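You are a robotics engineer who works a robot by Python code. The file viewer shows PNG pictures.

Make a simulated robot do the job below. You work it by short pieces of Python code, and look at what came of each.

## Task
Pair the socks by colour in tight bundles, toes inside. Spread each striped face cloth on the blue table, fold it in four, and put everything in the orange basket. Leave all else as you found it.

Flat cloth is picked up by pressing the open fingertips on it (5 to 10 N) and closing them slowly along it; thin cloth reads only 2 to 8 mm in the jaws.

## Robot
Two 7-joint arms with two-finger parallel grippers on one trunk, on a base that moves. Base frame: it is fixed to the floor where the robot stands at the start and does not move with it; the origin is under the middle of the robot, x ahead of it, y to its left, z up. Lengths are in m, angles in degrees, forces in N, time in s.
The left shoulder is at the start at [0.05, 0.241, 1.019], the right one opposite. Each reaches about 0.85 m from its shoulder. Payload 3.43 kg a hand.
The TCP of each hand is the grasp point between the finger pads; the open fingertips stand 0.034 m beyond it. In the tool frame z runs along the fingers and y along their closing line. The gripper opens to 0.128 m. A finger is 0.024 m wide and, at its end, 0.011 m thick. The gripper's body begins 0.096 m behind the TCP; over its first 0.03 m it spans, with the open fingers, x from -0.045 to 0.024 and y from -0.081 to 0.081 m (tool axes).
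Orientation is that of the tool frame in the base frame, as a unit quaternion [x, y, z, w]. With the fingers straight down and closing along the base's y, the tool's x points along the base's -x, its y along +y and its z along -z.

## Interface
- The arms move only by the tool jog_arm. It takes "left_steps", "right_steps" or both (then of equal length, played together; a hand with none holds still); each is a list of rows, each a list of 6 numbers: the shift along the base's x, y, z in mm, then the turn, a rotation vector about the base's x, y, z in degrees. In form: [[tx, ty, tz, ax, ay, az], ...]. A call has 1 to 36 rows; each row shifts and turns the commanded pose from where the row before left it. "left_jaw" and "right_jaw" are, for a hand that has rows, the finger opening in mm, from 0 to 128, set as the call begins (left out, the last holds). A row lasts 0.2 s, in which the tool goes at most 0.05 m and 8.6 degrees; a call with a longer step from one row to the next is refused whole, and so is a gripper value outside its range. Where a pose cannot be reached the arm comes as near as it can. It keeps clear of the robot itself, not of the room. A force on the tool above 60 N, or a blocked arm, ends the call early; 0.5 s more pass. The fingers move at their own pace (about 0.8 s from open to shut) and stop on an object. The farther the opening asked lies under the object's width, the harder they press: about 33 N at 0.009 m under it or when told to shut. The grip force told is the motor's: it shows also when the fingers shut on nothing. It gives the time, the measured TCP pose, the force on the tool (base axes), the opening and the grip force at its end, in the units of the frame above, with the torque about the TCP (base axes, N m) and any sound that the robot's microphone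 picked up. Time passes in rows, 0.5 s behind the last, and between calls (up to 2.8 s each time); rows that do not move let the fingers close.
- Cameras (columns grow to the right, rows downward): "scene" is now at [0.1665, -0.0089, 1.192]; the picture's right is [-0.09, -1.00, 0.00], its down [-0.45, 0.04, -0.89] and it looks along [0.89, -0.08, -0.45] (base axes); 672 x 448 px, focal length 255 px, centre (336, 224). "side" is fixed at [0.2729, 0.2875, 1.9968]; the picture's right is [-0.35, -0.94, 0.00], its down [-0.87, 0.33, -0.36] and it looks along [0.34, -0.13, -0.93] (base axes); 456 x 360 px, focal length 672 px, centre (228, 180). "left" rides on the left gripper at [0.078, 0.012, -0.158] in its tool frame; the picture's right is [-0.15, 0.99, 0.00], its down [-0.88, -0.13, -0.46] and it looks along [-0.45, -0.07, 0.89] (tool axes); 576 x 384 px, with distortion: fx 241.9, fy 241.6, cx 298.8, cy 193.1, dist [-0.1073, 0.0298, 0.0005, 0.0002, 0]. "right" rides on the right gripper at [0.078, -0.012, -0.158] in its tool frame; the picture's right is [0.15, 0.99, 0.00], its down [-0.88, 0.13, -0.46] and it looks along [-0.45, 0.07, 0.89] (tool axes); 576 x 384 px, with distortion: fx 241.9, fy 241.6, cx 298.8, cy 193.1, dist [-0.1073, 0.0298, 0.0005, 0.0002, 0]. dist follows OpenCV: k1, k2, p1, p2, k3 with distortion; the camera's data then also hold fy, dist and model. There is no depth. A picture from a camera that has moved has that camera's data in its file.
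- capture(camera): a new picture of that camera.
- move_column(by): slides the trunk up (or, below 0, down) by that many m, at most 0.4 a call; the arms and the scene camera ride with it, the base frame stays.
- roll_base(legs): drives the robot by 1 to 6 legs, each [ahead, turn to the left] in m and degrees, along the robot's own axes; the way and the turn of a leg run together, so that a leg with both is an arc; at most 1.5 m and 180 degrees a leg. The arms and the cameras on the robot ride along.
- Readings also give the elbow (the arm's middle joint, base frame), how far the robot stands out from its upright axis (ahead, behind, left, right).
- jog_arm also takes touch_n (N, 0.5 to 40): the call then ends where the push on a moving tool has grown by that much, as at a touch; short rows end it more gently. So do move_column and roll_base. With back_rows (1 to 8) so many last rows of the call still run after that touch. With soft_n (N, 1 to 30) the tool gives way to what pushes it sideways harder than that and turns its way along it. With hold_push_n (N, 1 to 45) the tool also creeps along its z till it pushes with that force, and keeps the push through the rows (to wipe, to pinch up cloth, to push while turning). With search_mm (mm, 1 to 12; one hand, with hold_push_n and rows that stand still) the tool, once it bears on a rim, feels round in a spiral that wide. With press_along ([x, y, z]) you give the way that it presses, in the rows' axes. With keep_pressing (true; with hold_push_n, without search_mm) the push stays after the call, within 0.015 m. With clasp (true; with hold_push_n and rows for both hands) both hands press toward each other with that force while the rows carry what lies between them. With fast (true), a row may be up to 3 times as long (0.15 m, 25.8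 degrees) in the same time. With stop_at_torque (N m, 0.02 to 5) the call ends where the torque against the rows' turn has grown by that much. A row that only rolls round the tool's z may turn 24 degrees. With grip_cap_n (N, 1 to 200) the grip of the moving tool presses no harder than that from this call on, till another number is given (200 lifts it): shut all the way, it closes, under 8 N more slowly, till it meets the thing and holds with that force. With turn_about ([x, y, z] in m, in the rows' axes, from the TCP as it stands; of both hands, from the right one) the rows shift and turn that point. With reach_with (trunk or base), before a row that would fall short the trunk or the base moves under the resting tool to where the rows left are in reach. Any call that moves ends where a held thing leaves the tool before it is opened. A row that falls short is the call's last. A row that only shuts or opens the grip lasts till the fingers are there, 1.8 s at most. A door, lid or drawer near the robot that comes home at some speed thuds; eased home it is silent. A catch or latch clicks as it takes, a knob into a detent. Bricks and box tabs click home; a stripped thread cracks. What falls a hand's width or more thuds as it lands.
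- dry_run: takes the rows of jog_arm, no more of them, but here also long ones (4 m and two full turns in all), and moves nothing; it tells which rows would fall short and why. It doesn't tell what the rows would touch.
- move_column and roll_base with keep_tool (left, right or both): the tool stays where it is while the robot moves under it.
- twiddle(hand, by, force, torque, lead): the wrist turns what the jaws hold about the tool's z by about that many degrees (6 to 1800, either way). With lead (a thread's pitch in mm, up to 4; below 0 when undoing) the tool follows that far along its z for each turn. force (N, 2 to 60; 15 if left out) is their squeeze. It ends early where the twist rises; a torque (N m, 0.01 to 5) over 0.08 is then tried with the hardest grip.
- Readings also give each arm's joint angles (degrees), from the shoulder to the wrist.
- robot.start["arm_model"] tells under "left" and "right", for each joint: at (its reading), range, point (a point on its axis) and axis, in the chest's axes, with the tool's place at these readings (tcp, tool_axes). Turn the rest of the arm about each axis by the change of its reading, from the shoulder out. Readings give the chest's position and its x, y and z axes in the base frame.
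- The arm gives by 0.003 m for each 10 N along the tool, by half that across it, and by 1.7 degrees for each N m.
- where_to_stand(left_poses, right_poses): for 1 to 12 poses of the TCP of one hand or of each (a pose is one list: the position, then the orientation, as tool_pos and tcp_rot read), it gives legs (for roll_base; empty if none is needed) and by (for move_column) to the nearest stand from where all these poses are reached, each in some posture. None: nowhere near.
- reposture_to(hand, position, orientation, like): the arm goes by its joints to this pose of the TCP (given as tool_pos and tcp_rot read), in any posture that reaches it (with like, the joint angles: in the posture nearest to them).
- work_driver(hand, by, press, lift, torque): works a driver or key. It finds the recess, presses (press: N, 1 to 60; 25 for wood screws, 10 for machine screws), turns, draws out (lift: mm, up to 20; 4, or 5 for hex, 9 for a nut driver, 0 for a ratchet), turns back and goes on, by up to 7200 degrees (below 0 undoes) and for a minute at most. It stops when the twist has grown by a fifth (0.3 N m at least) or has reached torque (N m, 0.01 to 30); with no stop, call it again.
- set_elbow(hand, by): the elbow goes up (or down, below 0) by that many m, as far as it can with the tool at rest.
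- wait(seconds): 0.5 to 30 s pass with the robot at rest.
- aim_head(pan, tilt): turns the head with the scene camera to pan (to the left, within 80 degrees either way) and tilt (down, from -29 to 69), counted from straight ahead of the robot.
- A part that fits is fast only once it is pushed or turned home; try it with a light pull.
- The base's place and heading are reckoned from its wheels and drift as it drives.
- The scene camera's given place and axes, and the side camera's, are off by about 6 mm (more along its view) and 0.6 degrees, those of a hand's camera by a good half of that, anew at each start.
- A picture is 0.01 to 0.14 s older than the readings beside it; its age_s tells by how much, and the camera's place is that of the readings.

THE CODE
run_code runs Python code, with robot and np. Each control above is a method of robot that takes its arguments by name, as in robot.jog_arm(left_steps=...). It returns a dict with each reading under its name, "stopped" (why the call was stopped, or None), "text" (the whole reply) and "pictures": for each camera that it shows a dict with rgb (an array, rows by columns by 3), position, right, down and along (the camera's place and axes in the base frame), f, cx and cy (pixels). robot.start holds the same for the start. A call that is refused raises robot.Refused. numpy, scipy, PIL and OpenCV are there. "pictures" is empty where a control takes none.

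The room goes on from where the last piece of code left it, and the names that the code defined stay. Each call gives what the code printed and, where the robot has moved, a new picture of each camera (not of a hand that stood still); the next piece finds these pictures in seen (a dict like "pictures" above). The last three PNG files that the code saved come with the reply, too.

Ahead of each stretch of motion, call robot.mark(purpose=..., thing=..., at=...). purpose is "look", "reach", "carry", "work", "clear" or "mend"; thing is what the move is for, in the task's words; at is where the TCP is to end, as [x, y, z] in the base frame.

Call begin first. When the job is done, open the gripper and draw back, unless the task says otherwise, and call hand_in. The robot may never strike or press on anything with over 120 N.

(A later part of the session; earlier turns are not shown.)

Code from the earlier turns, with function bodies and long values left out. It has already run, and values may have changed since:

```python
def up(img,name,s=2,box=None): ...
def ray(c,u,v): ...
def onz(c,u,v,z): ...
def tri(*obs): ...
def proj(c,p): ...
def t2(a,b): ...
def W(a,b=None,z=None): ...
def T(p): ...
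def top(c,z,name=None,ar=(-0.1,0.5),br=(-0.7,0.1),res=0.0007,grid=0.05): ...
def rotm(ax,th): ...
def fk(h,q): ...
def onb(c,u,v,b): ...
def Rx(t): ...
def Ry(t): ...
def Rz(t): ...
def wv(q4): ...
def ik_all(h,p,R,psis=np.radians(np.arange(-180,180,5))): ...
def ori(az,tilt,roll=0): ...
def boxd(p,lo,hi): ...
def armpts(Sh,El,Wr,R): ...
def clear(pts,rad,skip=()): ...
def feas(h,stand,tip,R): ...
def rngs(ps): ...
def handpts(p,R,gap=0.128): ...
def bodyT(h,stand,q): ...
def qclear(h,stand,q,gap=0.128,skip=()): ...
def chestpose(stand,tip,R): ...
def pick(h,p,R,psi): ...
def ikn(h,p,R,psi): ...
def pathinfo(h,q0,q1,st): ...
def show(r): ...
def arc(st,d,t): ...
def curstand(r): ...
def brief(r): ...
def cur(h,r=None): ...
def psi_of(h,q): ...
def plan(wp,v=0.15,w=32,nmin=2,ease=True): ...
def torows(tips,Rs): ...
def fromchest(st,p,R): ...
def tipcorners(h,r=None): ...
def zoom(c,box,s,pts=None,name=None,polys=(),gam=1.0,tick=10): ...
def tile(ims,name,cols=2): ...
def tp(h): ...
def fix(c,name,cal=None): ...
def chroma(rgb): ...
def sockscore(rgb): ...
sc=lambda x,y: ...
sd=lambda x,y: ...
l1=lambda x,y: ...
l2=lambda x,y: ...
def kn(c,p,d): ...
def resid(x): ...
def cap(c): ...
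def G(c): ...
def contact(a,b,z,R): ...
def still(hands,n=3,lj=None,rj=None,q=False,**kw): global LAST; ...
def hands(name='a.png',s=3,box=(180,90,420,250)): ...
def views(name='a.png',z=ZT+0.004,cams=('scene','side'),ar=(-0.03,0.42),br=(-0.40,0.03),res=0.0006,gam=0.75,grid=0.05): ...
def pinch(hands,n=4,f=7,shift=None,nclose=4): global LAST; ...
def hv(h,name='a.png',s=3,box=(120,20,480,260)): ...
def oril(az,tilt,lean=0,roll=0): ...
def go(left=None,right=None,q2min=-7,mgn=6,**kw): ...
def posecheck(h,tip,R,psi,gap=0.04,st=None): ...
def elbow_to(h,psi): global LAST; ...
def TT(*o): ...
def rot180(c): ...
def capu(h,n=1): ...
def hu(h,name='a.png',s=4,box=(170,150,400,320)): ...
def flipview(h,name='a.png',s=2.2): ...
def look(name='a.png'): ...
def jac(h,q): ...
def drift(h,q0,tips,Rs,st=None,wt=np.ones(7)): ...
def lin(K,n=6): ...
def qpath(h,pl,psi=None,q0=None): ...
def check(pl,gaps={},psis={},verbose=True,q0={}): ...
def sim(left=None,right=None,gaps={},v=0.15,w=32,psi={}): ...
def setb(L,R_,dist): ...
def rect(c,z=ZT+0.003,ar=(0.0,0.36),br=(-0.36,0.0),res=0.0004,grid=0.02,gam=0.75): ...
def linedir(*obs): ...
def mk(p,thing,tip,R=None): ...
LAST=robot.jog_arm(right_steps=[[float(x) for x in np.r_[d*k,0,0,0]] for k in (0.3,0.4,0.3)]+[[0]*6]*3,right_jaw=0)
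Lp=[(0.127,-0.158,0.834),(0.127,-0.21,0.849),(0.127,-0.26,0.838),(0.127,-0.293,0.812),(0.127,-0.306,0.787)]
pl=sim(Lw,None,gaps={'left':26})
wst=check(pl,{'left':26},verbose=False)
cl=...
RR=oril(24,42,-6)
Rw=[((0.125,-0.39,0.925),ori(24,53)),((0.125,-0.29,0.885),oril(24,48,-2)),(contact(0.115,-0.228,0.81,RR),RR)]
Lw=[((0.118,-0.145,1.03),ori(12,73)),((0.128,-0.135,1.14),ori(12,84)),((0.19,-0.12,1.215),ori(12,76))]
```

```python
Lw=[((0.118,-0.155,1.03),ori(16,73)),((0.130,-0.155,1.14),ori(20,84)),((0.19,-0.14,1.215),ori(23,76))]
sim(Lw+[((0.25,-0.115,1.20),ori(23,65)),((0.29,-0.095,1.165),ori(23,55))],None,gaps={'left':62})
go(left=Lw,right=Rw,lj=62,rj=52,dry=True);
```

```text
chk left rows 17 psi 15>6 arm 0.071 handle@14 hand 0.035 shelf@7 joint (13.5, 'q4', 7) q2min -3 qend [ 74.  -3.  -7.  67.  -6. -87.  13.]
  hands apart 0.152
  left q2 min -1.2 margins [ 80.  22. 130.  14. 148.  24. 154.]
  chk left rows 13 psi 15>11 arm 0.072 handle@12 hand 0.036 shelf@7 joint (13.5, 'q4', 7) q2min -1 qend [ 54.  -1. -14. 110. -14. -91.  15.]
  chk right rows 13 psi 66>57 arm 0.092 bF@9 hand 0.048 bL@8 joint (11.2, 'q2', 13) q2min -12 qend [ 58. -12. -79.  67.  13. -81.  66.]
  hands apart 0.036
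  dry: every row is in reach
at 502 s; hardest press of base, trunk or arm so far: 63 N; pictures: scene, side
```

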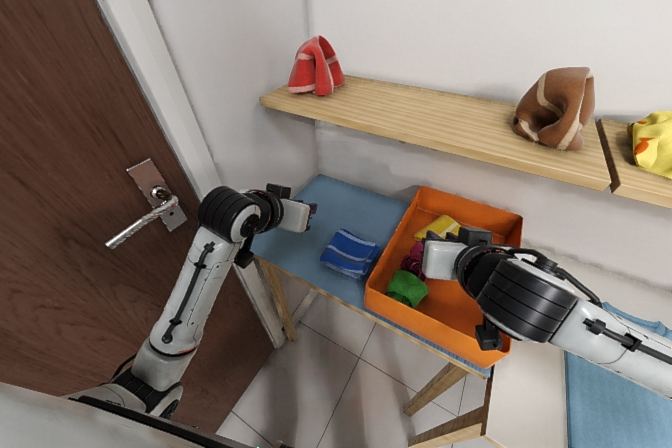

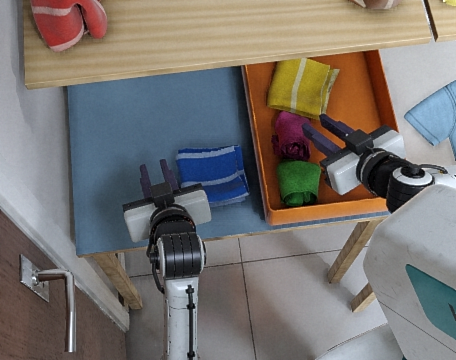

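```python
Lw=[((0.118,-0.152,1.03),ori(15,73)),((0.130,-0.15,1.14),ori(18,84)),((0.19,-0.135,1.215),ori(21,76))]
mk('reach','blue striped face cloth',Rw[-1][0],RR)
go(left=Lw,right=Rw,lj=62,rj=52)
cl=capu('left',2);cr=capu('right',2);cs=capu('scene',2);cd=capu('side',2)
tile([zoom(cl,(160,130,460,384),3,gam=0.7,tick=20),zoom(cr,(140,130,440,384),3,gam=0.7,tick=20)],'y.png',2)
```

```text
chk left rows 13 psi 15>12 arm 0.059 handle@12 hand 0.037 shelf@7 joint (13.3, 'q4', 7) q2min 1 qend [ 54.   1. -13. 110.  -9. -90.  14.]
  chk right rows 13 psi 66>57 arm 0.092 bF@9 hand 0.048 bL@8 joint (11.2, 'q2', 13) q2min -12 qend [ 58. -12. -79.  67.  13. -81.  66.]
  hands apart 0.047
t 504.9 stopped None stand [-0.403 -0.506 15.12   1.169]
  left tip [ 0.1897 -0.1346  1.2148] az/tilt [21.4 76.1] F [-1.   3.1  3.4] gap 0.0626 grip 0.0 q [53.9, 0.4, -12.7, 110.4, -10.2, -90.0, 13.7] elb [-0.165 -0.193  1.002]
  right tip [ 0.1212 -0.224   0.8166] az/tilt [17.6 42.8] F [ 0.9 -0.3 -1. ] gap 0.0513 grip 0.1 q [56.9, -11.8, -78.0, 67.8, 11.9, -80.8, 65.4] elb [-0.069 -0.579  1.009]
   left joints allow a turn about the tool's z of [290.0, -50.0]
   right joints allow a turn about the tool's z of [30.0, -210.0]
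   hardest press of base, trunk or arm so far 63 N
   stops so far 2
  psi [11, 56]
at 505 s; hardest press of base, trunk or arm so far: 63 N; pictures: scene, right, left, side, y.png
```

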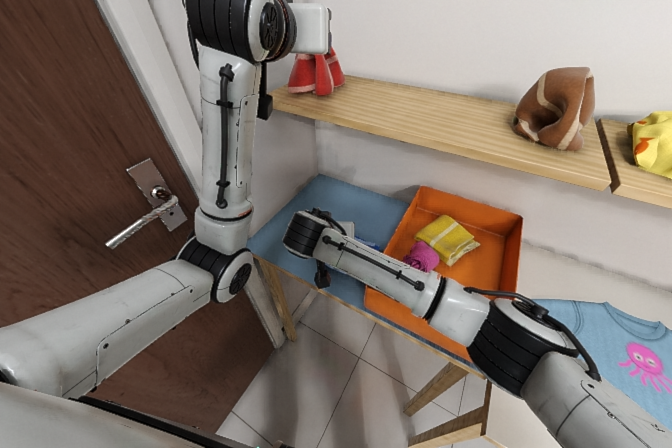

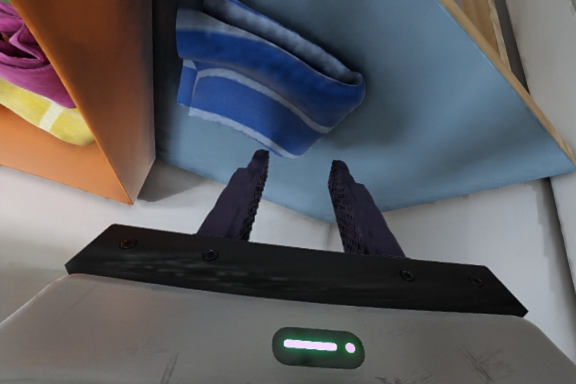

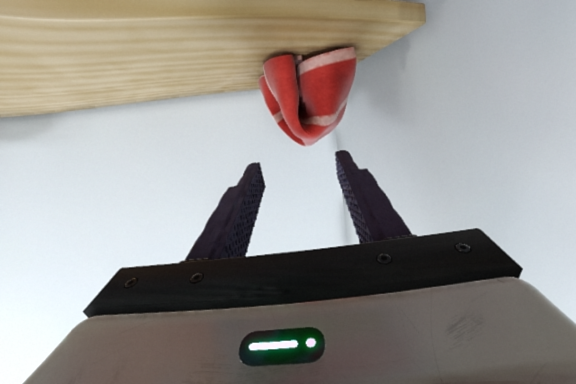

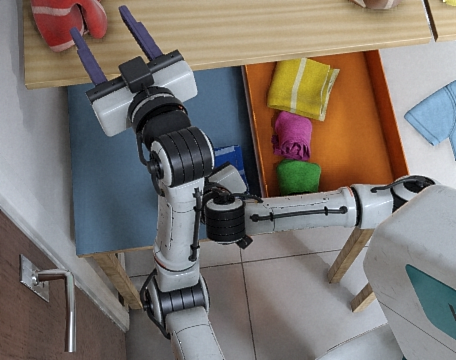

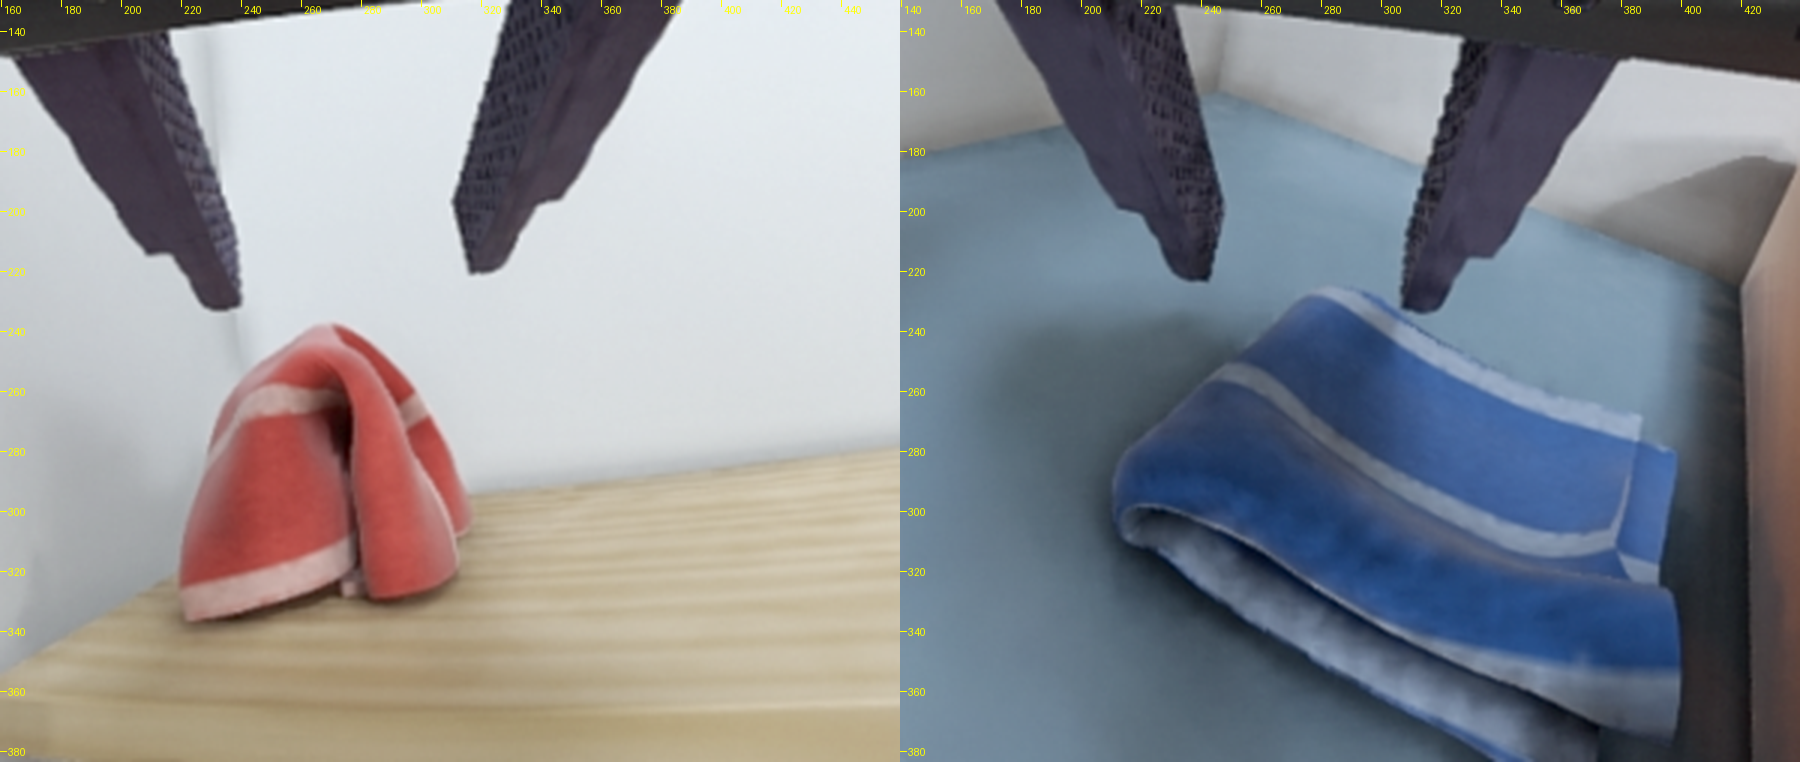

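```python
print([T(onz(cr,*uv,0.774)).round(3) for uv in ((212,288),(243,254),(275,226))])
tr=contact(0.116,-0.223,0.770,RR)
go(right=[(tr,RR)],v=0.08)
pinch(['right'],n=4,f=7,shift={'right':-0.008*RR[:,1]*[1,1,0]},nclose=8)
cr=capu('right',2);zoom(cr,(140,130,440,384),3,gam=0.7,tick=20,name='y.png')
```

```text
[array([ 0.057, -0.216,  0.774]), array([ 0.105, -0.207,  0.774]), array([ 0.172, -0.201,  0.774])]
  chk right rows 4 psi 56>56 arm 0.086 bF@4 hand 0.048 bL@4 joint (9.1, 'q2', 4) q2min -14 qend [ 54. -14. -80.  60.  10. -75.  67.]
  hands apart 0.098
t 506.2 stopped None stand [-0.403 -0.506 15.12   1.169]
  left tip [ 0.1894 -0.1347  1.2149] az/tilt [21.3 76.1] F [-0.5  2.7  3.4] gap 0.0626 grip 0.1 q [53.9, 0.5, -12.7, 110.5, -10.2, -90.0, 13.8] elb [-0.165 -0.193  1.002]
  right tip [ 0.1234 -0.2194  0.7779] az/tilt [17.2 42.2] F [-0.2  0.5  2.5] gap 0.0517 grip 0.1 q [55.0, -13.9, -80.5, 60.4, 11.0, -74.9, 67.5] elb [-0.08  -0.572  1.002]
   right joints allow a turn about the tool's z of [0.0, -170.0]
   hardest press of base, trunk or arm so far 63 N
   stops so far 2
  psi [11, 57]
pressed [('right', array([ 0.1233, -0.2196,  0.7757]), 4.6)]
t 509.1 stopped None stand [-0.404 -0.506 15.12   1.169]
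  left tip [ 0.1888 -0.1351  1.2153] az/tilt [21.3 76.1] F [-0.4  2.9  3.4] gap 0.0626 grip 0.0 q [53.9, 0.5, -12.7, 110.5, -10.2, -90.0, 13.7] elb [-0.165 -0.193  1.002]
  right tip [ 0.1277 -0.2264  0.7766] az/tilt [17.1 42.8] F [2.5 0.7 8.4] gap 0.0105 grip 18.0 q [54.6, -12.5, -80.6, 61.7, 10.1, -74.9, 67.7] elb [-0.078 -0.578  0.999]
   right joints allow a turn about the tool's z of [20.0, -180.0]
   hardest press of base, trunk or arm so far 63 N
   stops so far 2
at 509 s; hardest press of base, trunk or arm so far: 63 N; pictures: scene, right, side, y.png
```

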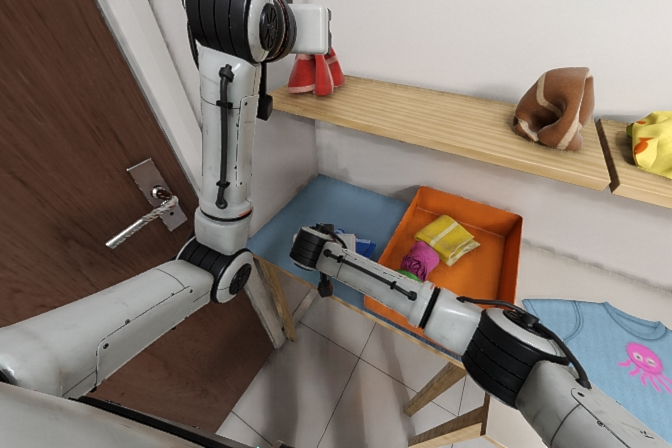

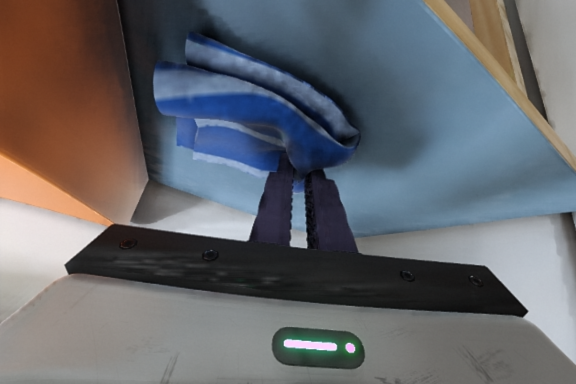

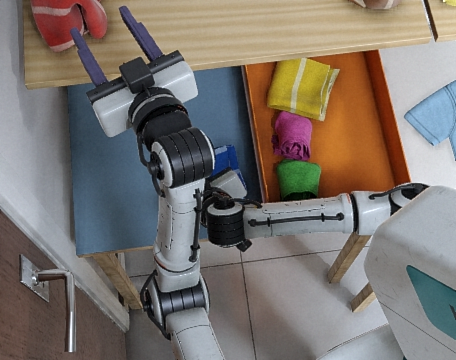

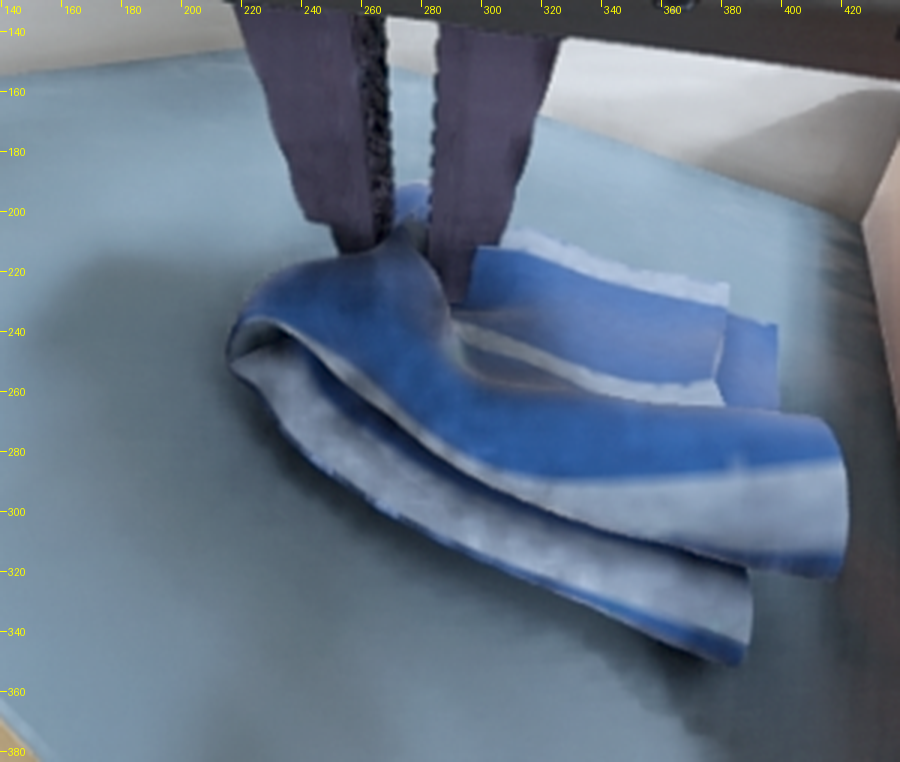

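```python
Rw=[((0.130,-0.25,0.835),oril(24,43,-4)),((0.135,-0.29,0.91),oril(24,46,-2)),((0.145,-0.345,0.985),oril(24,52,0)),((0.16,-0.47,0.99),oril(24,54,0)),((0.16,-0.57,0.96),oril(24,48,0)),((0.145,-0.592,0.91),oril(24,40,-2))]
go(right=Rw,dry=True)
Rw2=[((0.135,-0.585,0.875),oril(24,37,-4)),((0.127,-0.555,0.83),oril(24,36,-6)),((0.123,-0.515,0.785),oril(24,36,-6))]
sim(None,Rw+Rw2)
rect(cd,z=0.77,ar=(-0.02,0.41),br=(-0.68,-0.33),res=0.0005).save('x.png')
```

```text
chk right rows 19 psi 57>73 arm 0.079 bF@0 hand 0.041 bL@0 joint (10.5, 'q2', 0) q2min -12 qend [ 48.  60. -54. 131.  40. -79.  53.]
  hands apart 0.079
  dry: every row is in reach
  chk right rows 24 psi 57>64 arm 0.050 bF@24 hand 0.027 bF@24 joint (10.5, 'q2', 0) q2min -12 qend [ 42.  39. -68. 117.  19. -82.  59.]
  hands apart 0.079
at 509 s; hardest press of base, trunk or arm so far: 63 N; pictures: scene, side, x.png
```

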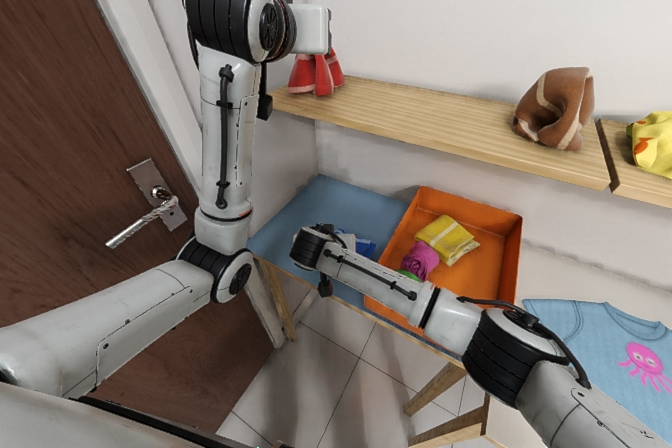

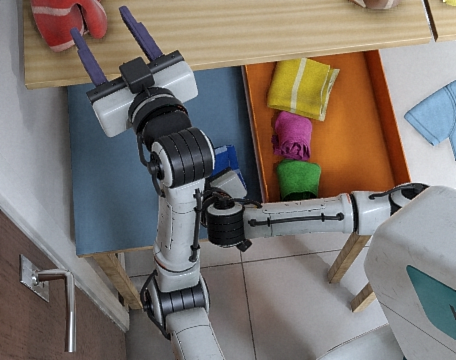

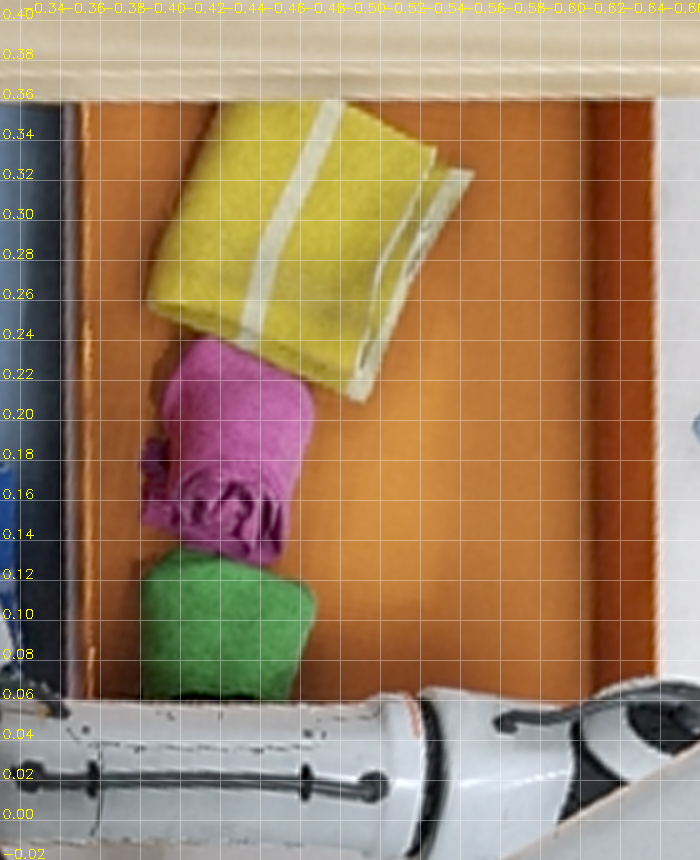

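```python
Rw=[((0.130,-0.25,0.835),oril(24,43,-4)),((0.135,-0.29,0.91),oril(24,46,-2)),((0.145,-0.345,0.985),oril(24,52,0)),((0.16,-0.46,0.99),oril(24,54,0)),((0.158,-0.55,0.965),oril(24,49,-2)),((0.148,-0.578,0.915),oril(24,41,-5))]
mk('carry','blue striped face cloth',(0.137,-0.515,0.785),oril(24,36,-6))
go(right=Rw,quiet=True);brief(LAST)
cr=capu('right',2);cs=capu('scene',2);cd=capu('side',2)
tile([zoom(cr,(140,130,440,384),3,gam=0.7,tick=20),zoom(cs,(390,220,540,370),5,gam=0.7,tick=10)],'y.png',2)
```

```text
t 513.5 stopped None stand [-0.403 -0.505 15.12   1.169]
  left tip [ 0.1895 -0.1346  1.2149] az/tilt [21.3 76.1] F [-1.4  2.6  1.6] gap 0.0626 grip 0.1 q [53.9, 0.4, -12.7, 110.5, -10.2, -90.0, 13.7] elb [-0.165 -0.193  1.002]
  right tip [ 0.1468 -0.5786  0.9097] az/tilt [18.6 40.5] F [ 0.5 -0.2 -0.5] gap 0.0092 grip 22.9 q [49.5, 55.3, -56.2, 130.4, 36.9, -83.2, 53.9] elb [-0.082 -0.922  1.054]
   right joints allow a turn about the tool's z of [190.0, -270.0]
   hardest press of base, trunk or arm so far 63 N
   stops so far 2
at 514 s; hardest press of base, trunk or arm so far: 63 N; pictures: scene, right, side, y.png
```

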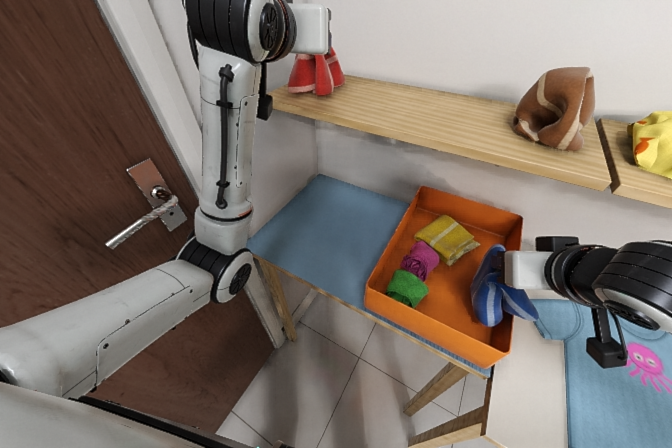

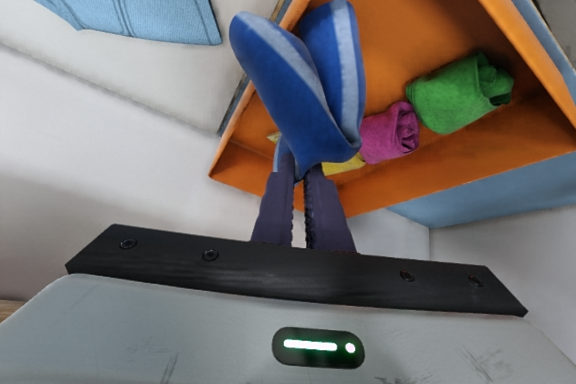

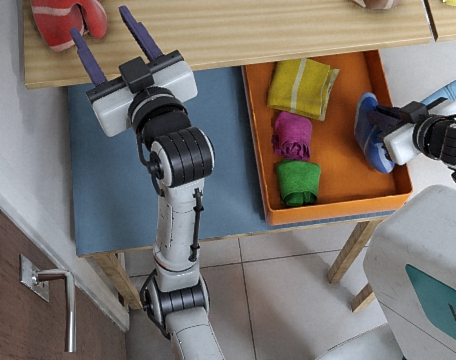

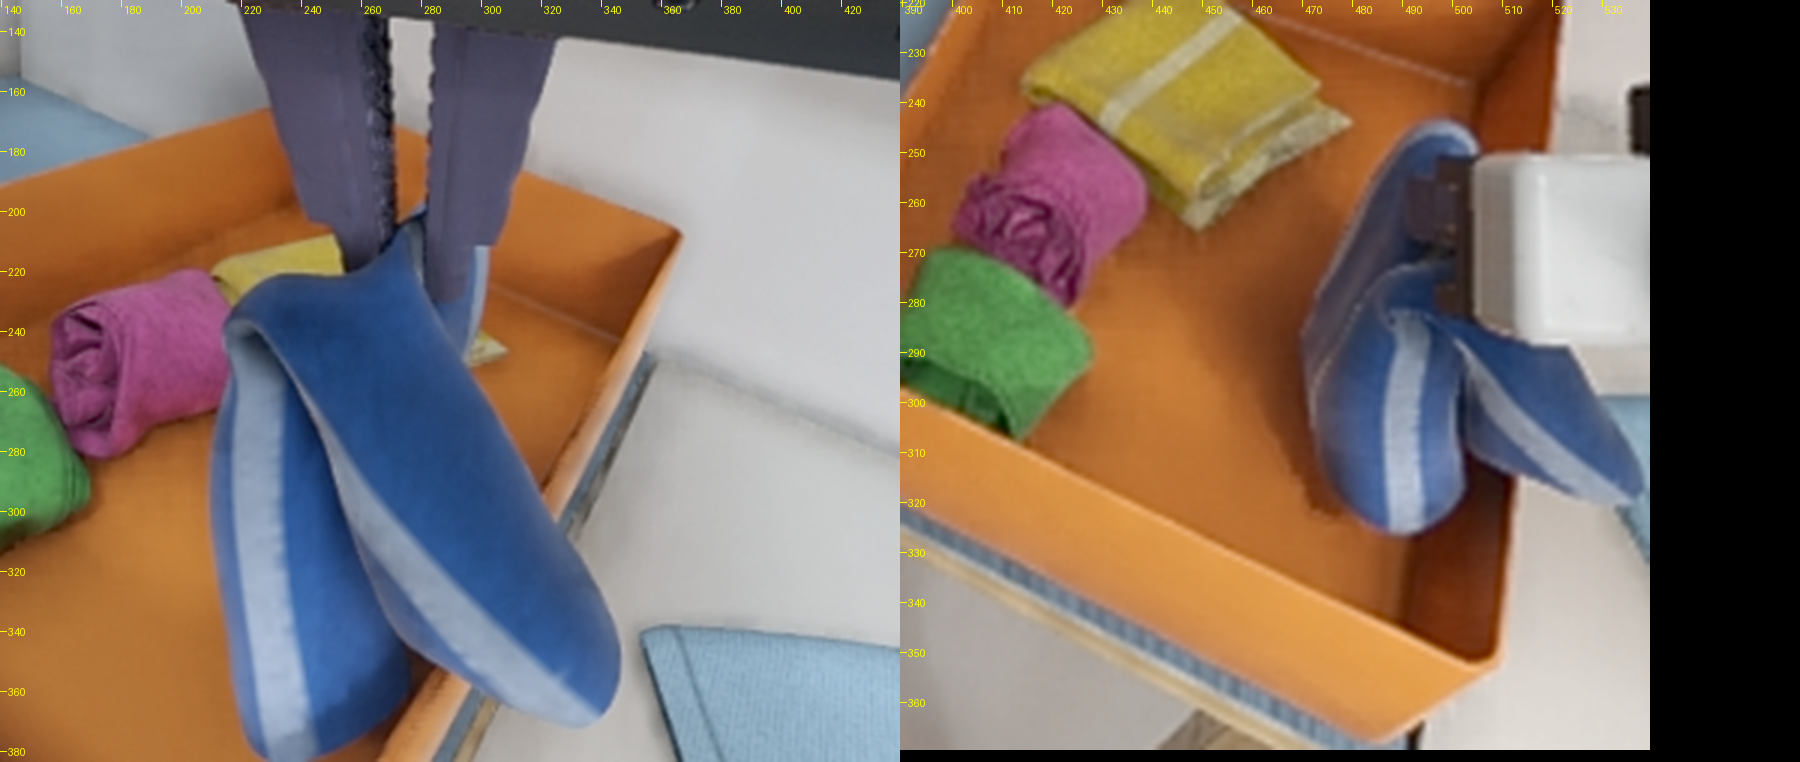

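```python
zoom(cd,(330,70,430,200),7,gam=0.7,name='y.png')
print(TT((cs,490,326),(cr,236,386)))
print(TT((cs,537,319),(cr,335,370)))
for z in (0.79,0.80,0.81,0.82): print(z,T(onz(cs,490,326,z)).round(3),T(onz(cs,470,290,z)).round(3),T(onz(cd,355,135,z)).round(3),T(onz(cd,385,173,z)).round(3))
```

```text
(array([ 0.0666, -0.6103,  0.811 ]), [0.001, 0.001])
(array([ 0.0875, -0.665 ,  0.8621]), [0.002, 0.002])
0.79 [ 0.081 -0.617  0.79 ] [ 0.147 -0.566  0.79 ] [ 0.161 -0.565  0.79 ] [ 0.074 -0.607  0.79 ]
0.8 [ 0.075 -0.614  0.8  ] [ 0.139 -0.564  0.8  ] [ 0.157 -0.562  0.8  ] [ 0.07  -0.604  0.8  ]
0.81 [ 0.068 -0.61   0.81 ] [ 0.131 -0.562  0.81 ] [ 0.152 -0.56   0.81 ] [ 0.066 -0.601  0.81 ]
0.82 [ 0.062 -0.607  0.82 ] [ 0.124 -0.56   0.82 ] [ 0.148 -0.557  0.82 ] [ 0.063 -0.598  0.82 ]
at 514 s; hardest press of base, trunk or arm so far: 63 N; pictures: y.png
```

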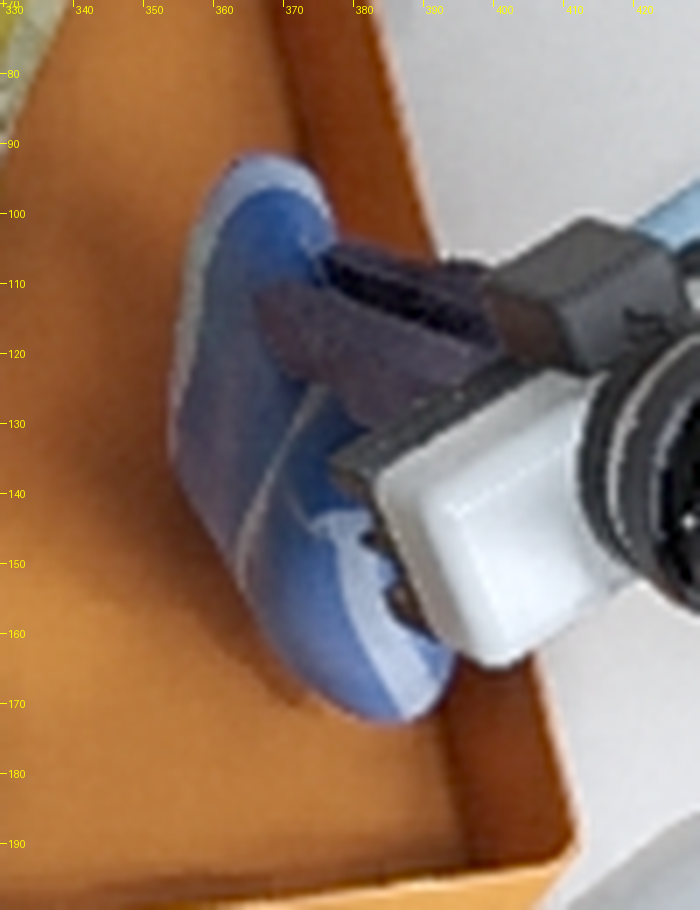

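```python
Rw=[((0.143,-0.596,0.897),oril(13,40,-10)),((0.134,-0.590,0.868),oril(10,38,-11)),((0.127,-0.558,0.83),oril(9,37,-10)),((0.124,-0.520,0.790),oril(9,36,-8))]
pl=sim(None,Rw,v=0.1);wst=check(pl,verbose=False)
if min(wst.values())>0.005:
    go(right=Rw,v=0.1,quiet=True);brief(LAST)
    cr=capu('right',2);cs=capu('scene',2);cd=capu('side',2)
    tile([zoom(cr,(140,130,500,384),2.7,gam=0.7,tick=20),zoom(cs,(390,220,540,370),5,gam=0.7,tick=10)],'y.png',2)
```

```text
chk right rows 10 psi 71>61 arm 0.054 bF@10 hand 0.029 bF@10 joint (13.2, 'q4', 2) q2min 31 qend [ 44.  31. -71. 113.  15. -96.  72.]
  hands apart 0.264
t 516.6 stopped None stand [-0.403 -0.506 15.12   1.169]
  left tip [ 0.1894 -0.1348  1.215 ] az/tilt [21.3 76.1] F [-1.7  2.7  1.6] gap 0.0626 grip 0.1 q [53.9, 0.4, -12.7, 110.5, -10.2, -90.0, 13.7] elb [-0.164 -0.193  1.002]
  right tip [ 0.1239 -0.5191  0.7897] az/tilt [-2.  36.8] F [ 0.8  0.3 -0.1] gap 0.0088 grip 22.8 q [44.3, 30.8, -70.5, 113.3, 15.0, -96.5, 71.2] elb [-0.064 -0.811  0.976]
   right joints allow a turn about the tool's z of [150.0, -300.0]
   hardest press of base, trunk or arm so far 63 N
   stops so far 2
at 517 s; hardest press of base, trunk or arm so far: 63 N; pictures: scene, right, side, y.png
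```

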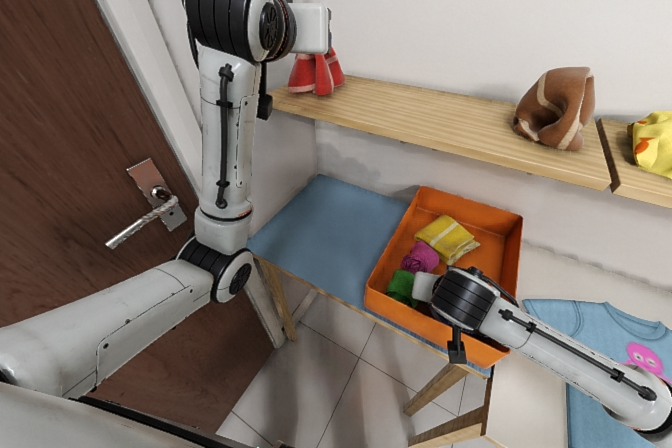

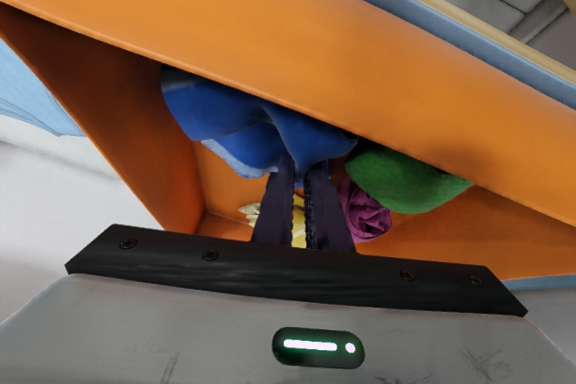

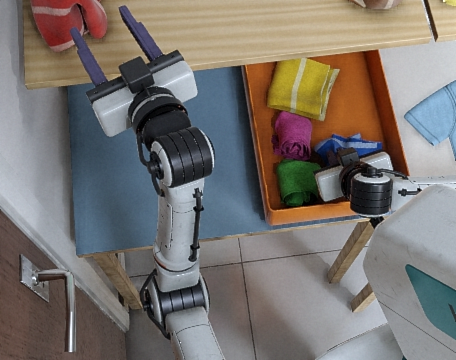

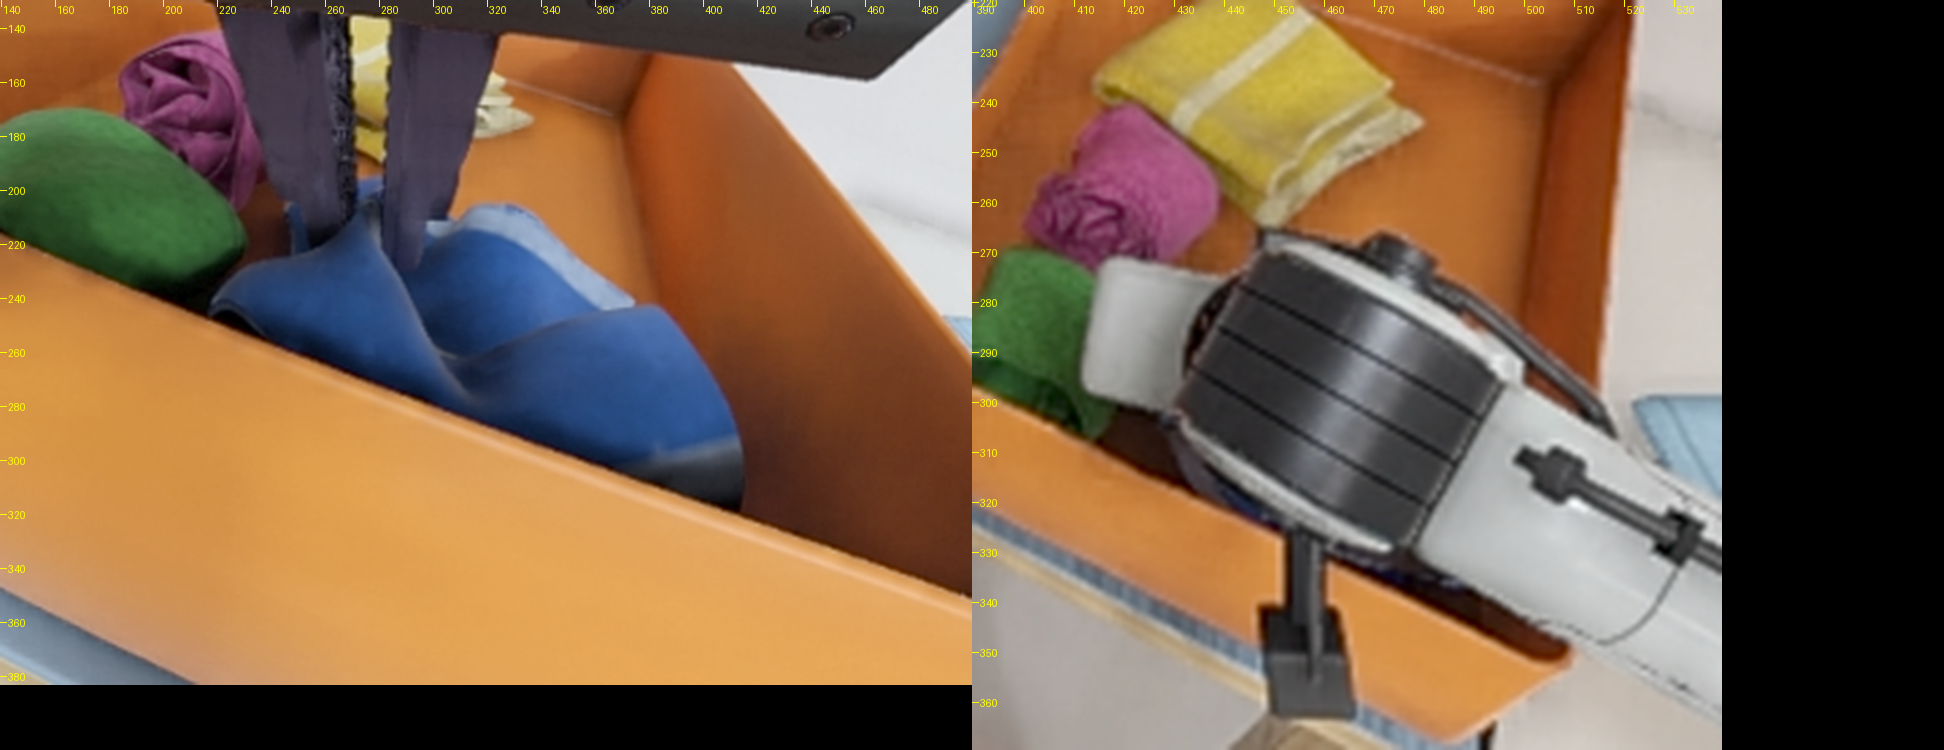

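```python
cd=capu('side',4);tile([zoom(cd,(295,110,405,215),9,gam=0.6),rect(cd,z=0.775,ar=(-0.02,0.26),br=(-0.68,-0.42),res=0.0003)],'y.png',2)
```

```text
at 517 s; hardest press of base, trunk or arm so far: 63 N; pictures: y.png
```

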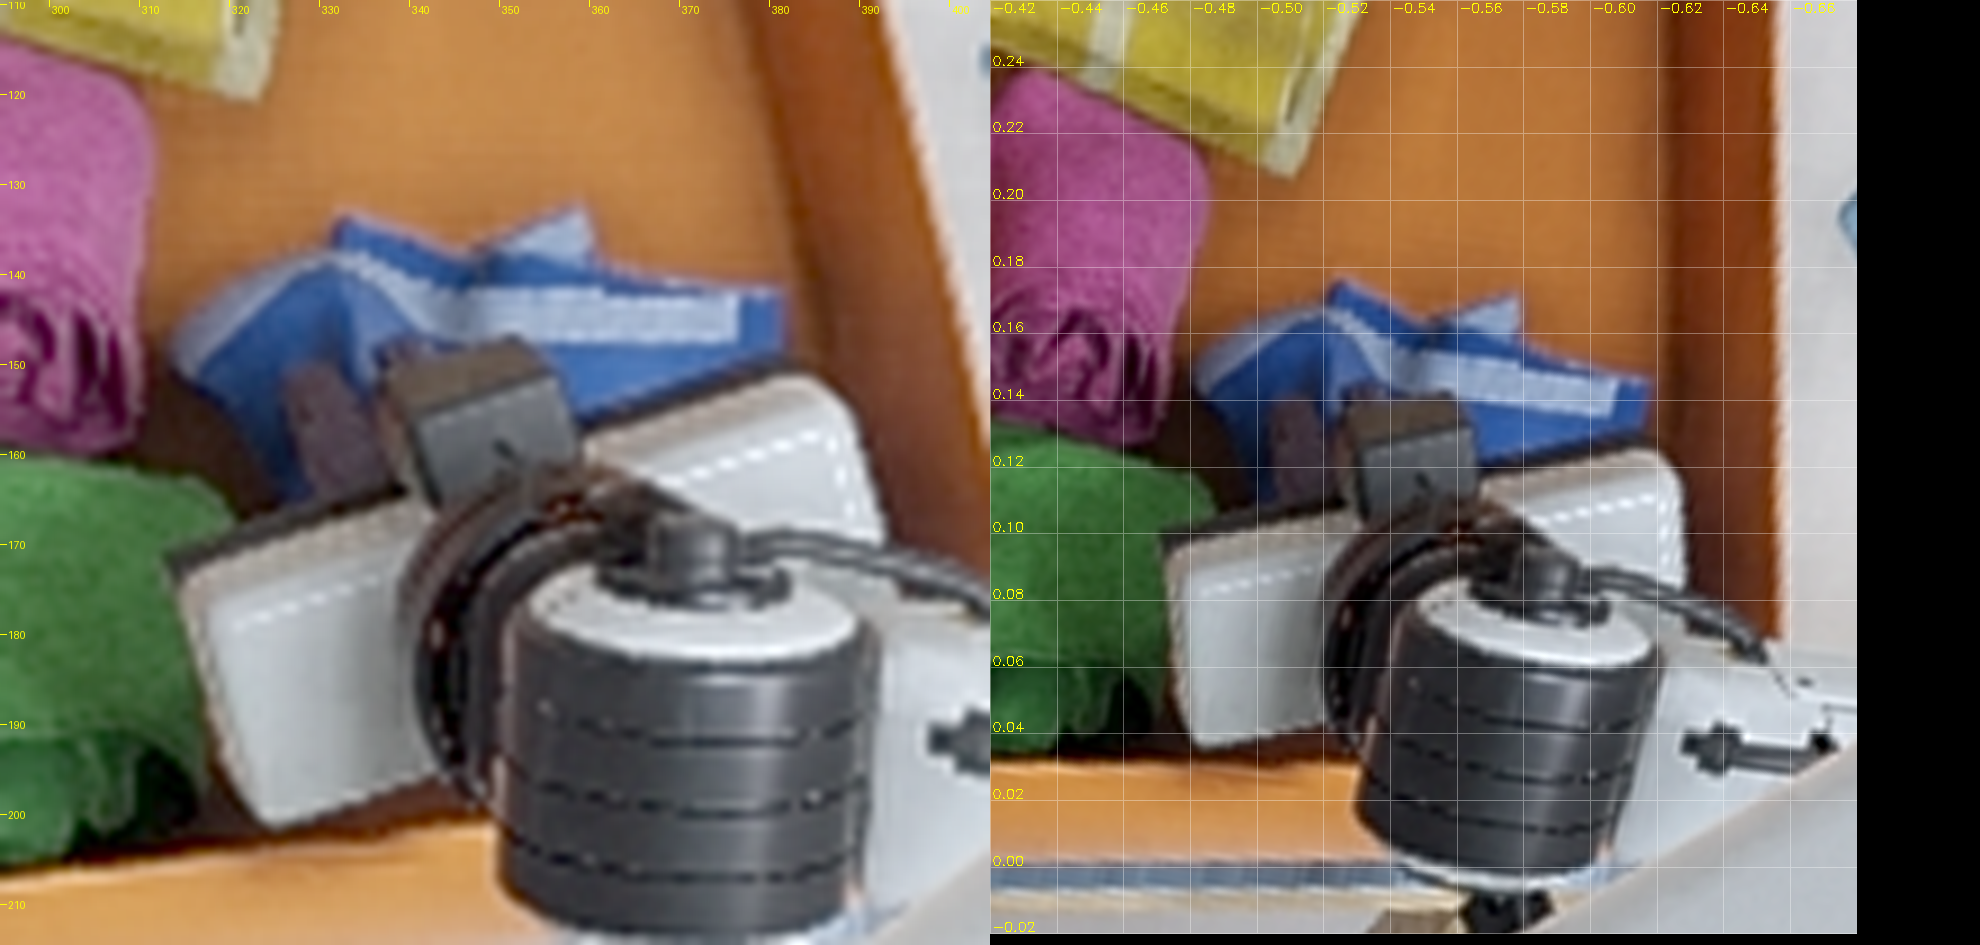

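```python
Rw=[((0.135,-0.506,0.80),oril(8,36,-10)),((0.150,-0.488,0.812),oril(6,36,-12))]
pl=sim(None,Rw,v=0.07)
go(right=Rw,v=0.07,quiet=True);brief(LAST)
cr=capu('right',2);cd=capu('side',4)
tile([zoom(cr,(140,130,500,384),2.7,gam=0.7,tick=20),rect(cd,z=0.775,ar=(-0.02,0.26),br=(-0.68,-0.42),res=0.0003)],'y.png',2)
```

```text
chk right rows 5 psi 61>59 arm 0.054 bF@0 hand 0.028 bF@0 joint (12.7, 'q6', 5) q2min 21 qend [  50.   21.  -70.  103.   16. -102.   69.]
  hands apart 0.205
t 518.1 stopped None stand [-0.403 -0.505 15.12   1.169]
  left tip [ 0.1894 -0.1345  1.2149] az/tilt [21.4 76.1] F [-2.   3.   1.4] gap 0.0626 grip 0.1 q [53.9, 0.4, -12.7, 110.5, -10.2, -90.0, 13.7] elb [-0.164 -0.193  1.002]
  right tip [ 0.1503 -0.4882  0.8125] az/tilt [-10.   37.6] F [ 0.8  0.6 -2.9] gap 0.0088 grip 23.1 q [49.9, 21.0, -69.6, 102.9, 15.9, -102.5, 69.2] elb [-0.044 -0.755  0.983]
   right joints allow a turn about the tool's z of [140.0, -290.0]
   hardest press of base, trunk or arm so far 63 N
   stops so far 2
at 518 s; hardest press of base, trunk or arm so far: 63 N; pictures: scene, right, side, y.png
```

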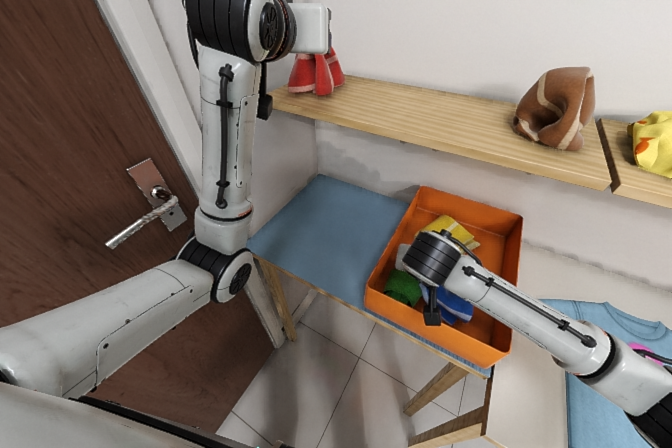

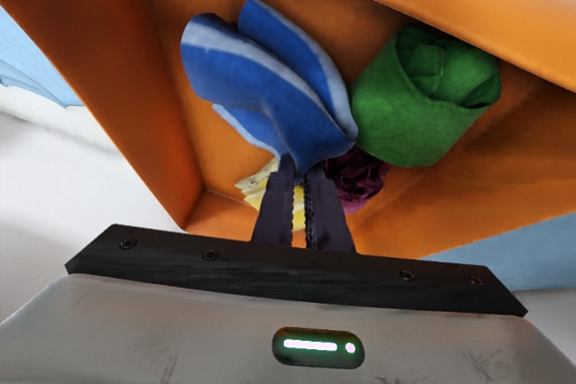

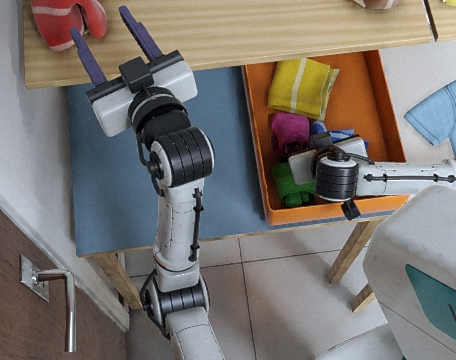

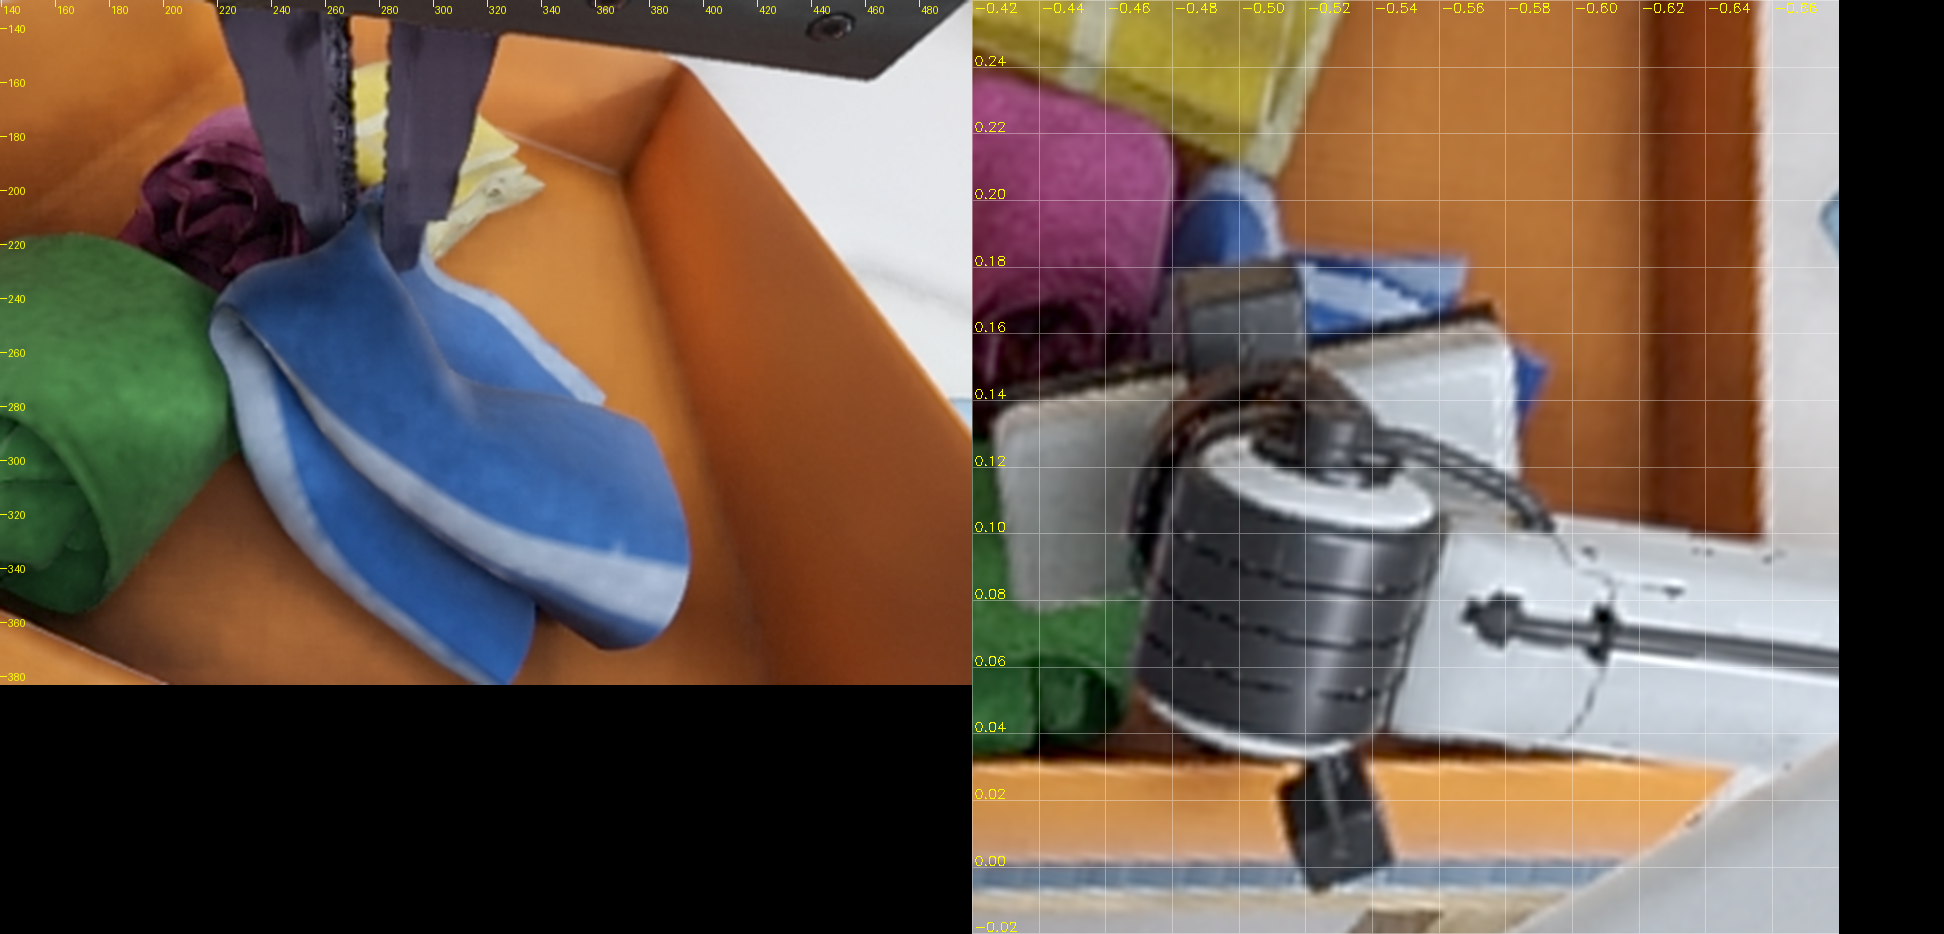

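```python
Rw=[((0.152,-0.497,0.795),oril(8,36,-10)),((0.153,-0.506,0.784),oril(10,36,-8))]
go(right=Rw,v=0.06,quiet=True)
Rw=[((0.150,-0.510,0.81),oril(10,37,-6)),((0.14,-0.49,0.88),oril(14,44,-2)),((0.13,-0.42,0.95),ori(22,56))]
pl=sim(None,Rw,gaps={'right':32})
mk('clear','blue striped face cloth',Rw[-1][0],Rw[-1][1])
still(['right'],2,rj=32,q=True)
go(right=Rw,quiet=True);brief(LAST)
cr=capu('right',2);cd=capu('side',4);cs=capu('scene',2)
tile([zoom(cs,(390,220,540,370),6,gam=0.7,tick=10),rect(cd,z=0.775,ar=(-0.02,0.26),br=(-0.68,-0.42),res=0.0003)],'y.png',2)
```

```text
chk right rows 8 psi 61>61 arm 0.052 bF@0 hand 0.034 bF@0 joint (18.2, 'q4', 6) q2min 27 qend [ 54.  27. -68. 125.  10. -93.  68.]
  hands apart 0.176
t 522.8 stopped None stand [-0.403 -0.506 15.12   1.169]
  left tip [ 0.1894 -0.1348  1.215 ] az/tilt [21.3 76.1] F [-0.4  2.3  1.6] gap 0.0626 grip 0.1 q [53.9, 0.4, -12.7, 110.5, -10.2, -90.0, 13.7] elb [-0.165 -0.193  1.002]
  right tip [ 0.1305 -0.419   0.9502] az/tilt [22.4 55.9] F [ 0.1  0.3 -4.3] gap 0.032 grip 0.0 q [53.3, 27.2, -67.7, 125.2, 9.8, -93.2, 67.6] elb [-0.035 -0.786  1.005]
   right joints allow a turn about the tool's z of [140.0, -320.0]
   hardest press of base, trunk or arm so far 63 N
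   stops so far 2
at 523 s; hardest press of base, trunk or arm so far: 63 N; pictures: scene, right, side, y.png
```

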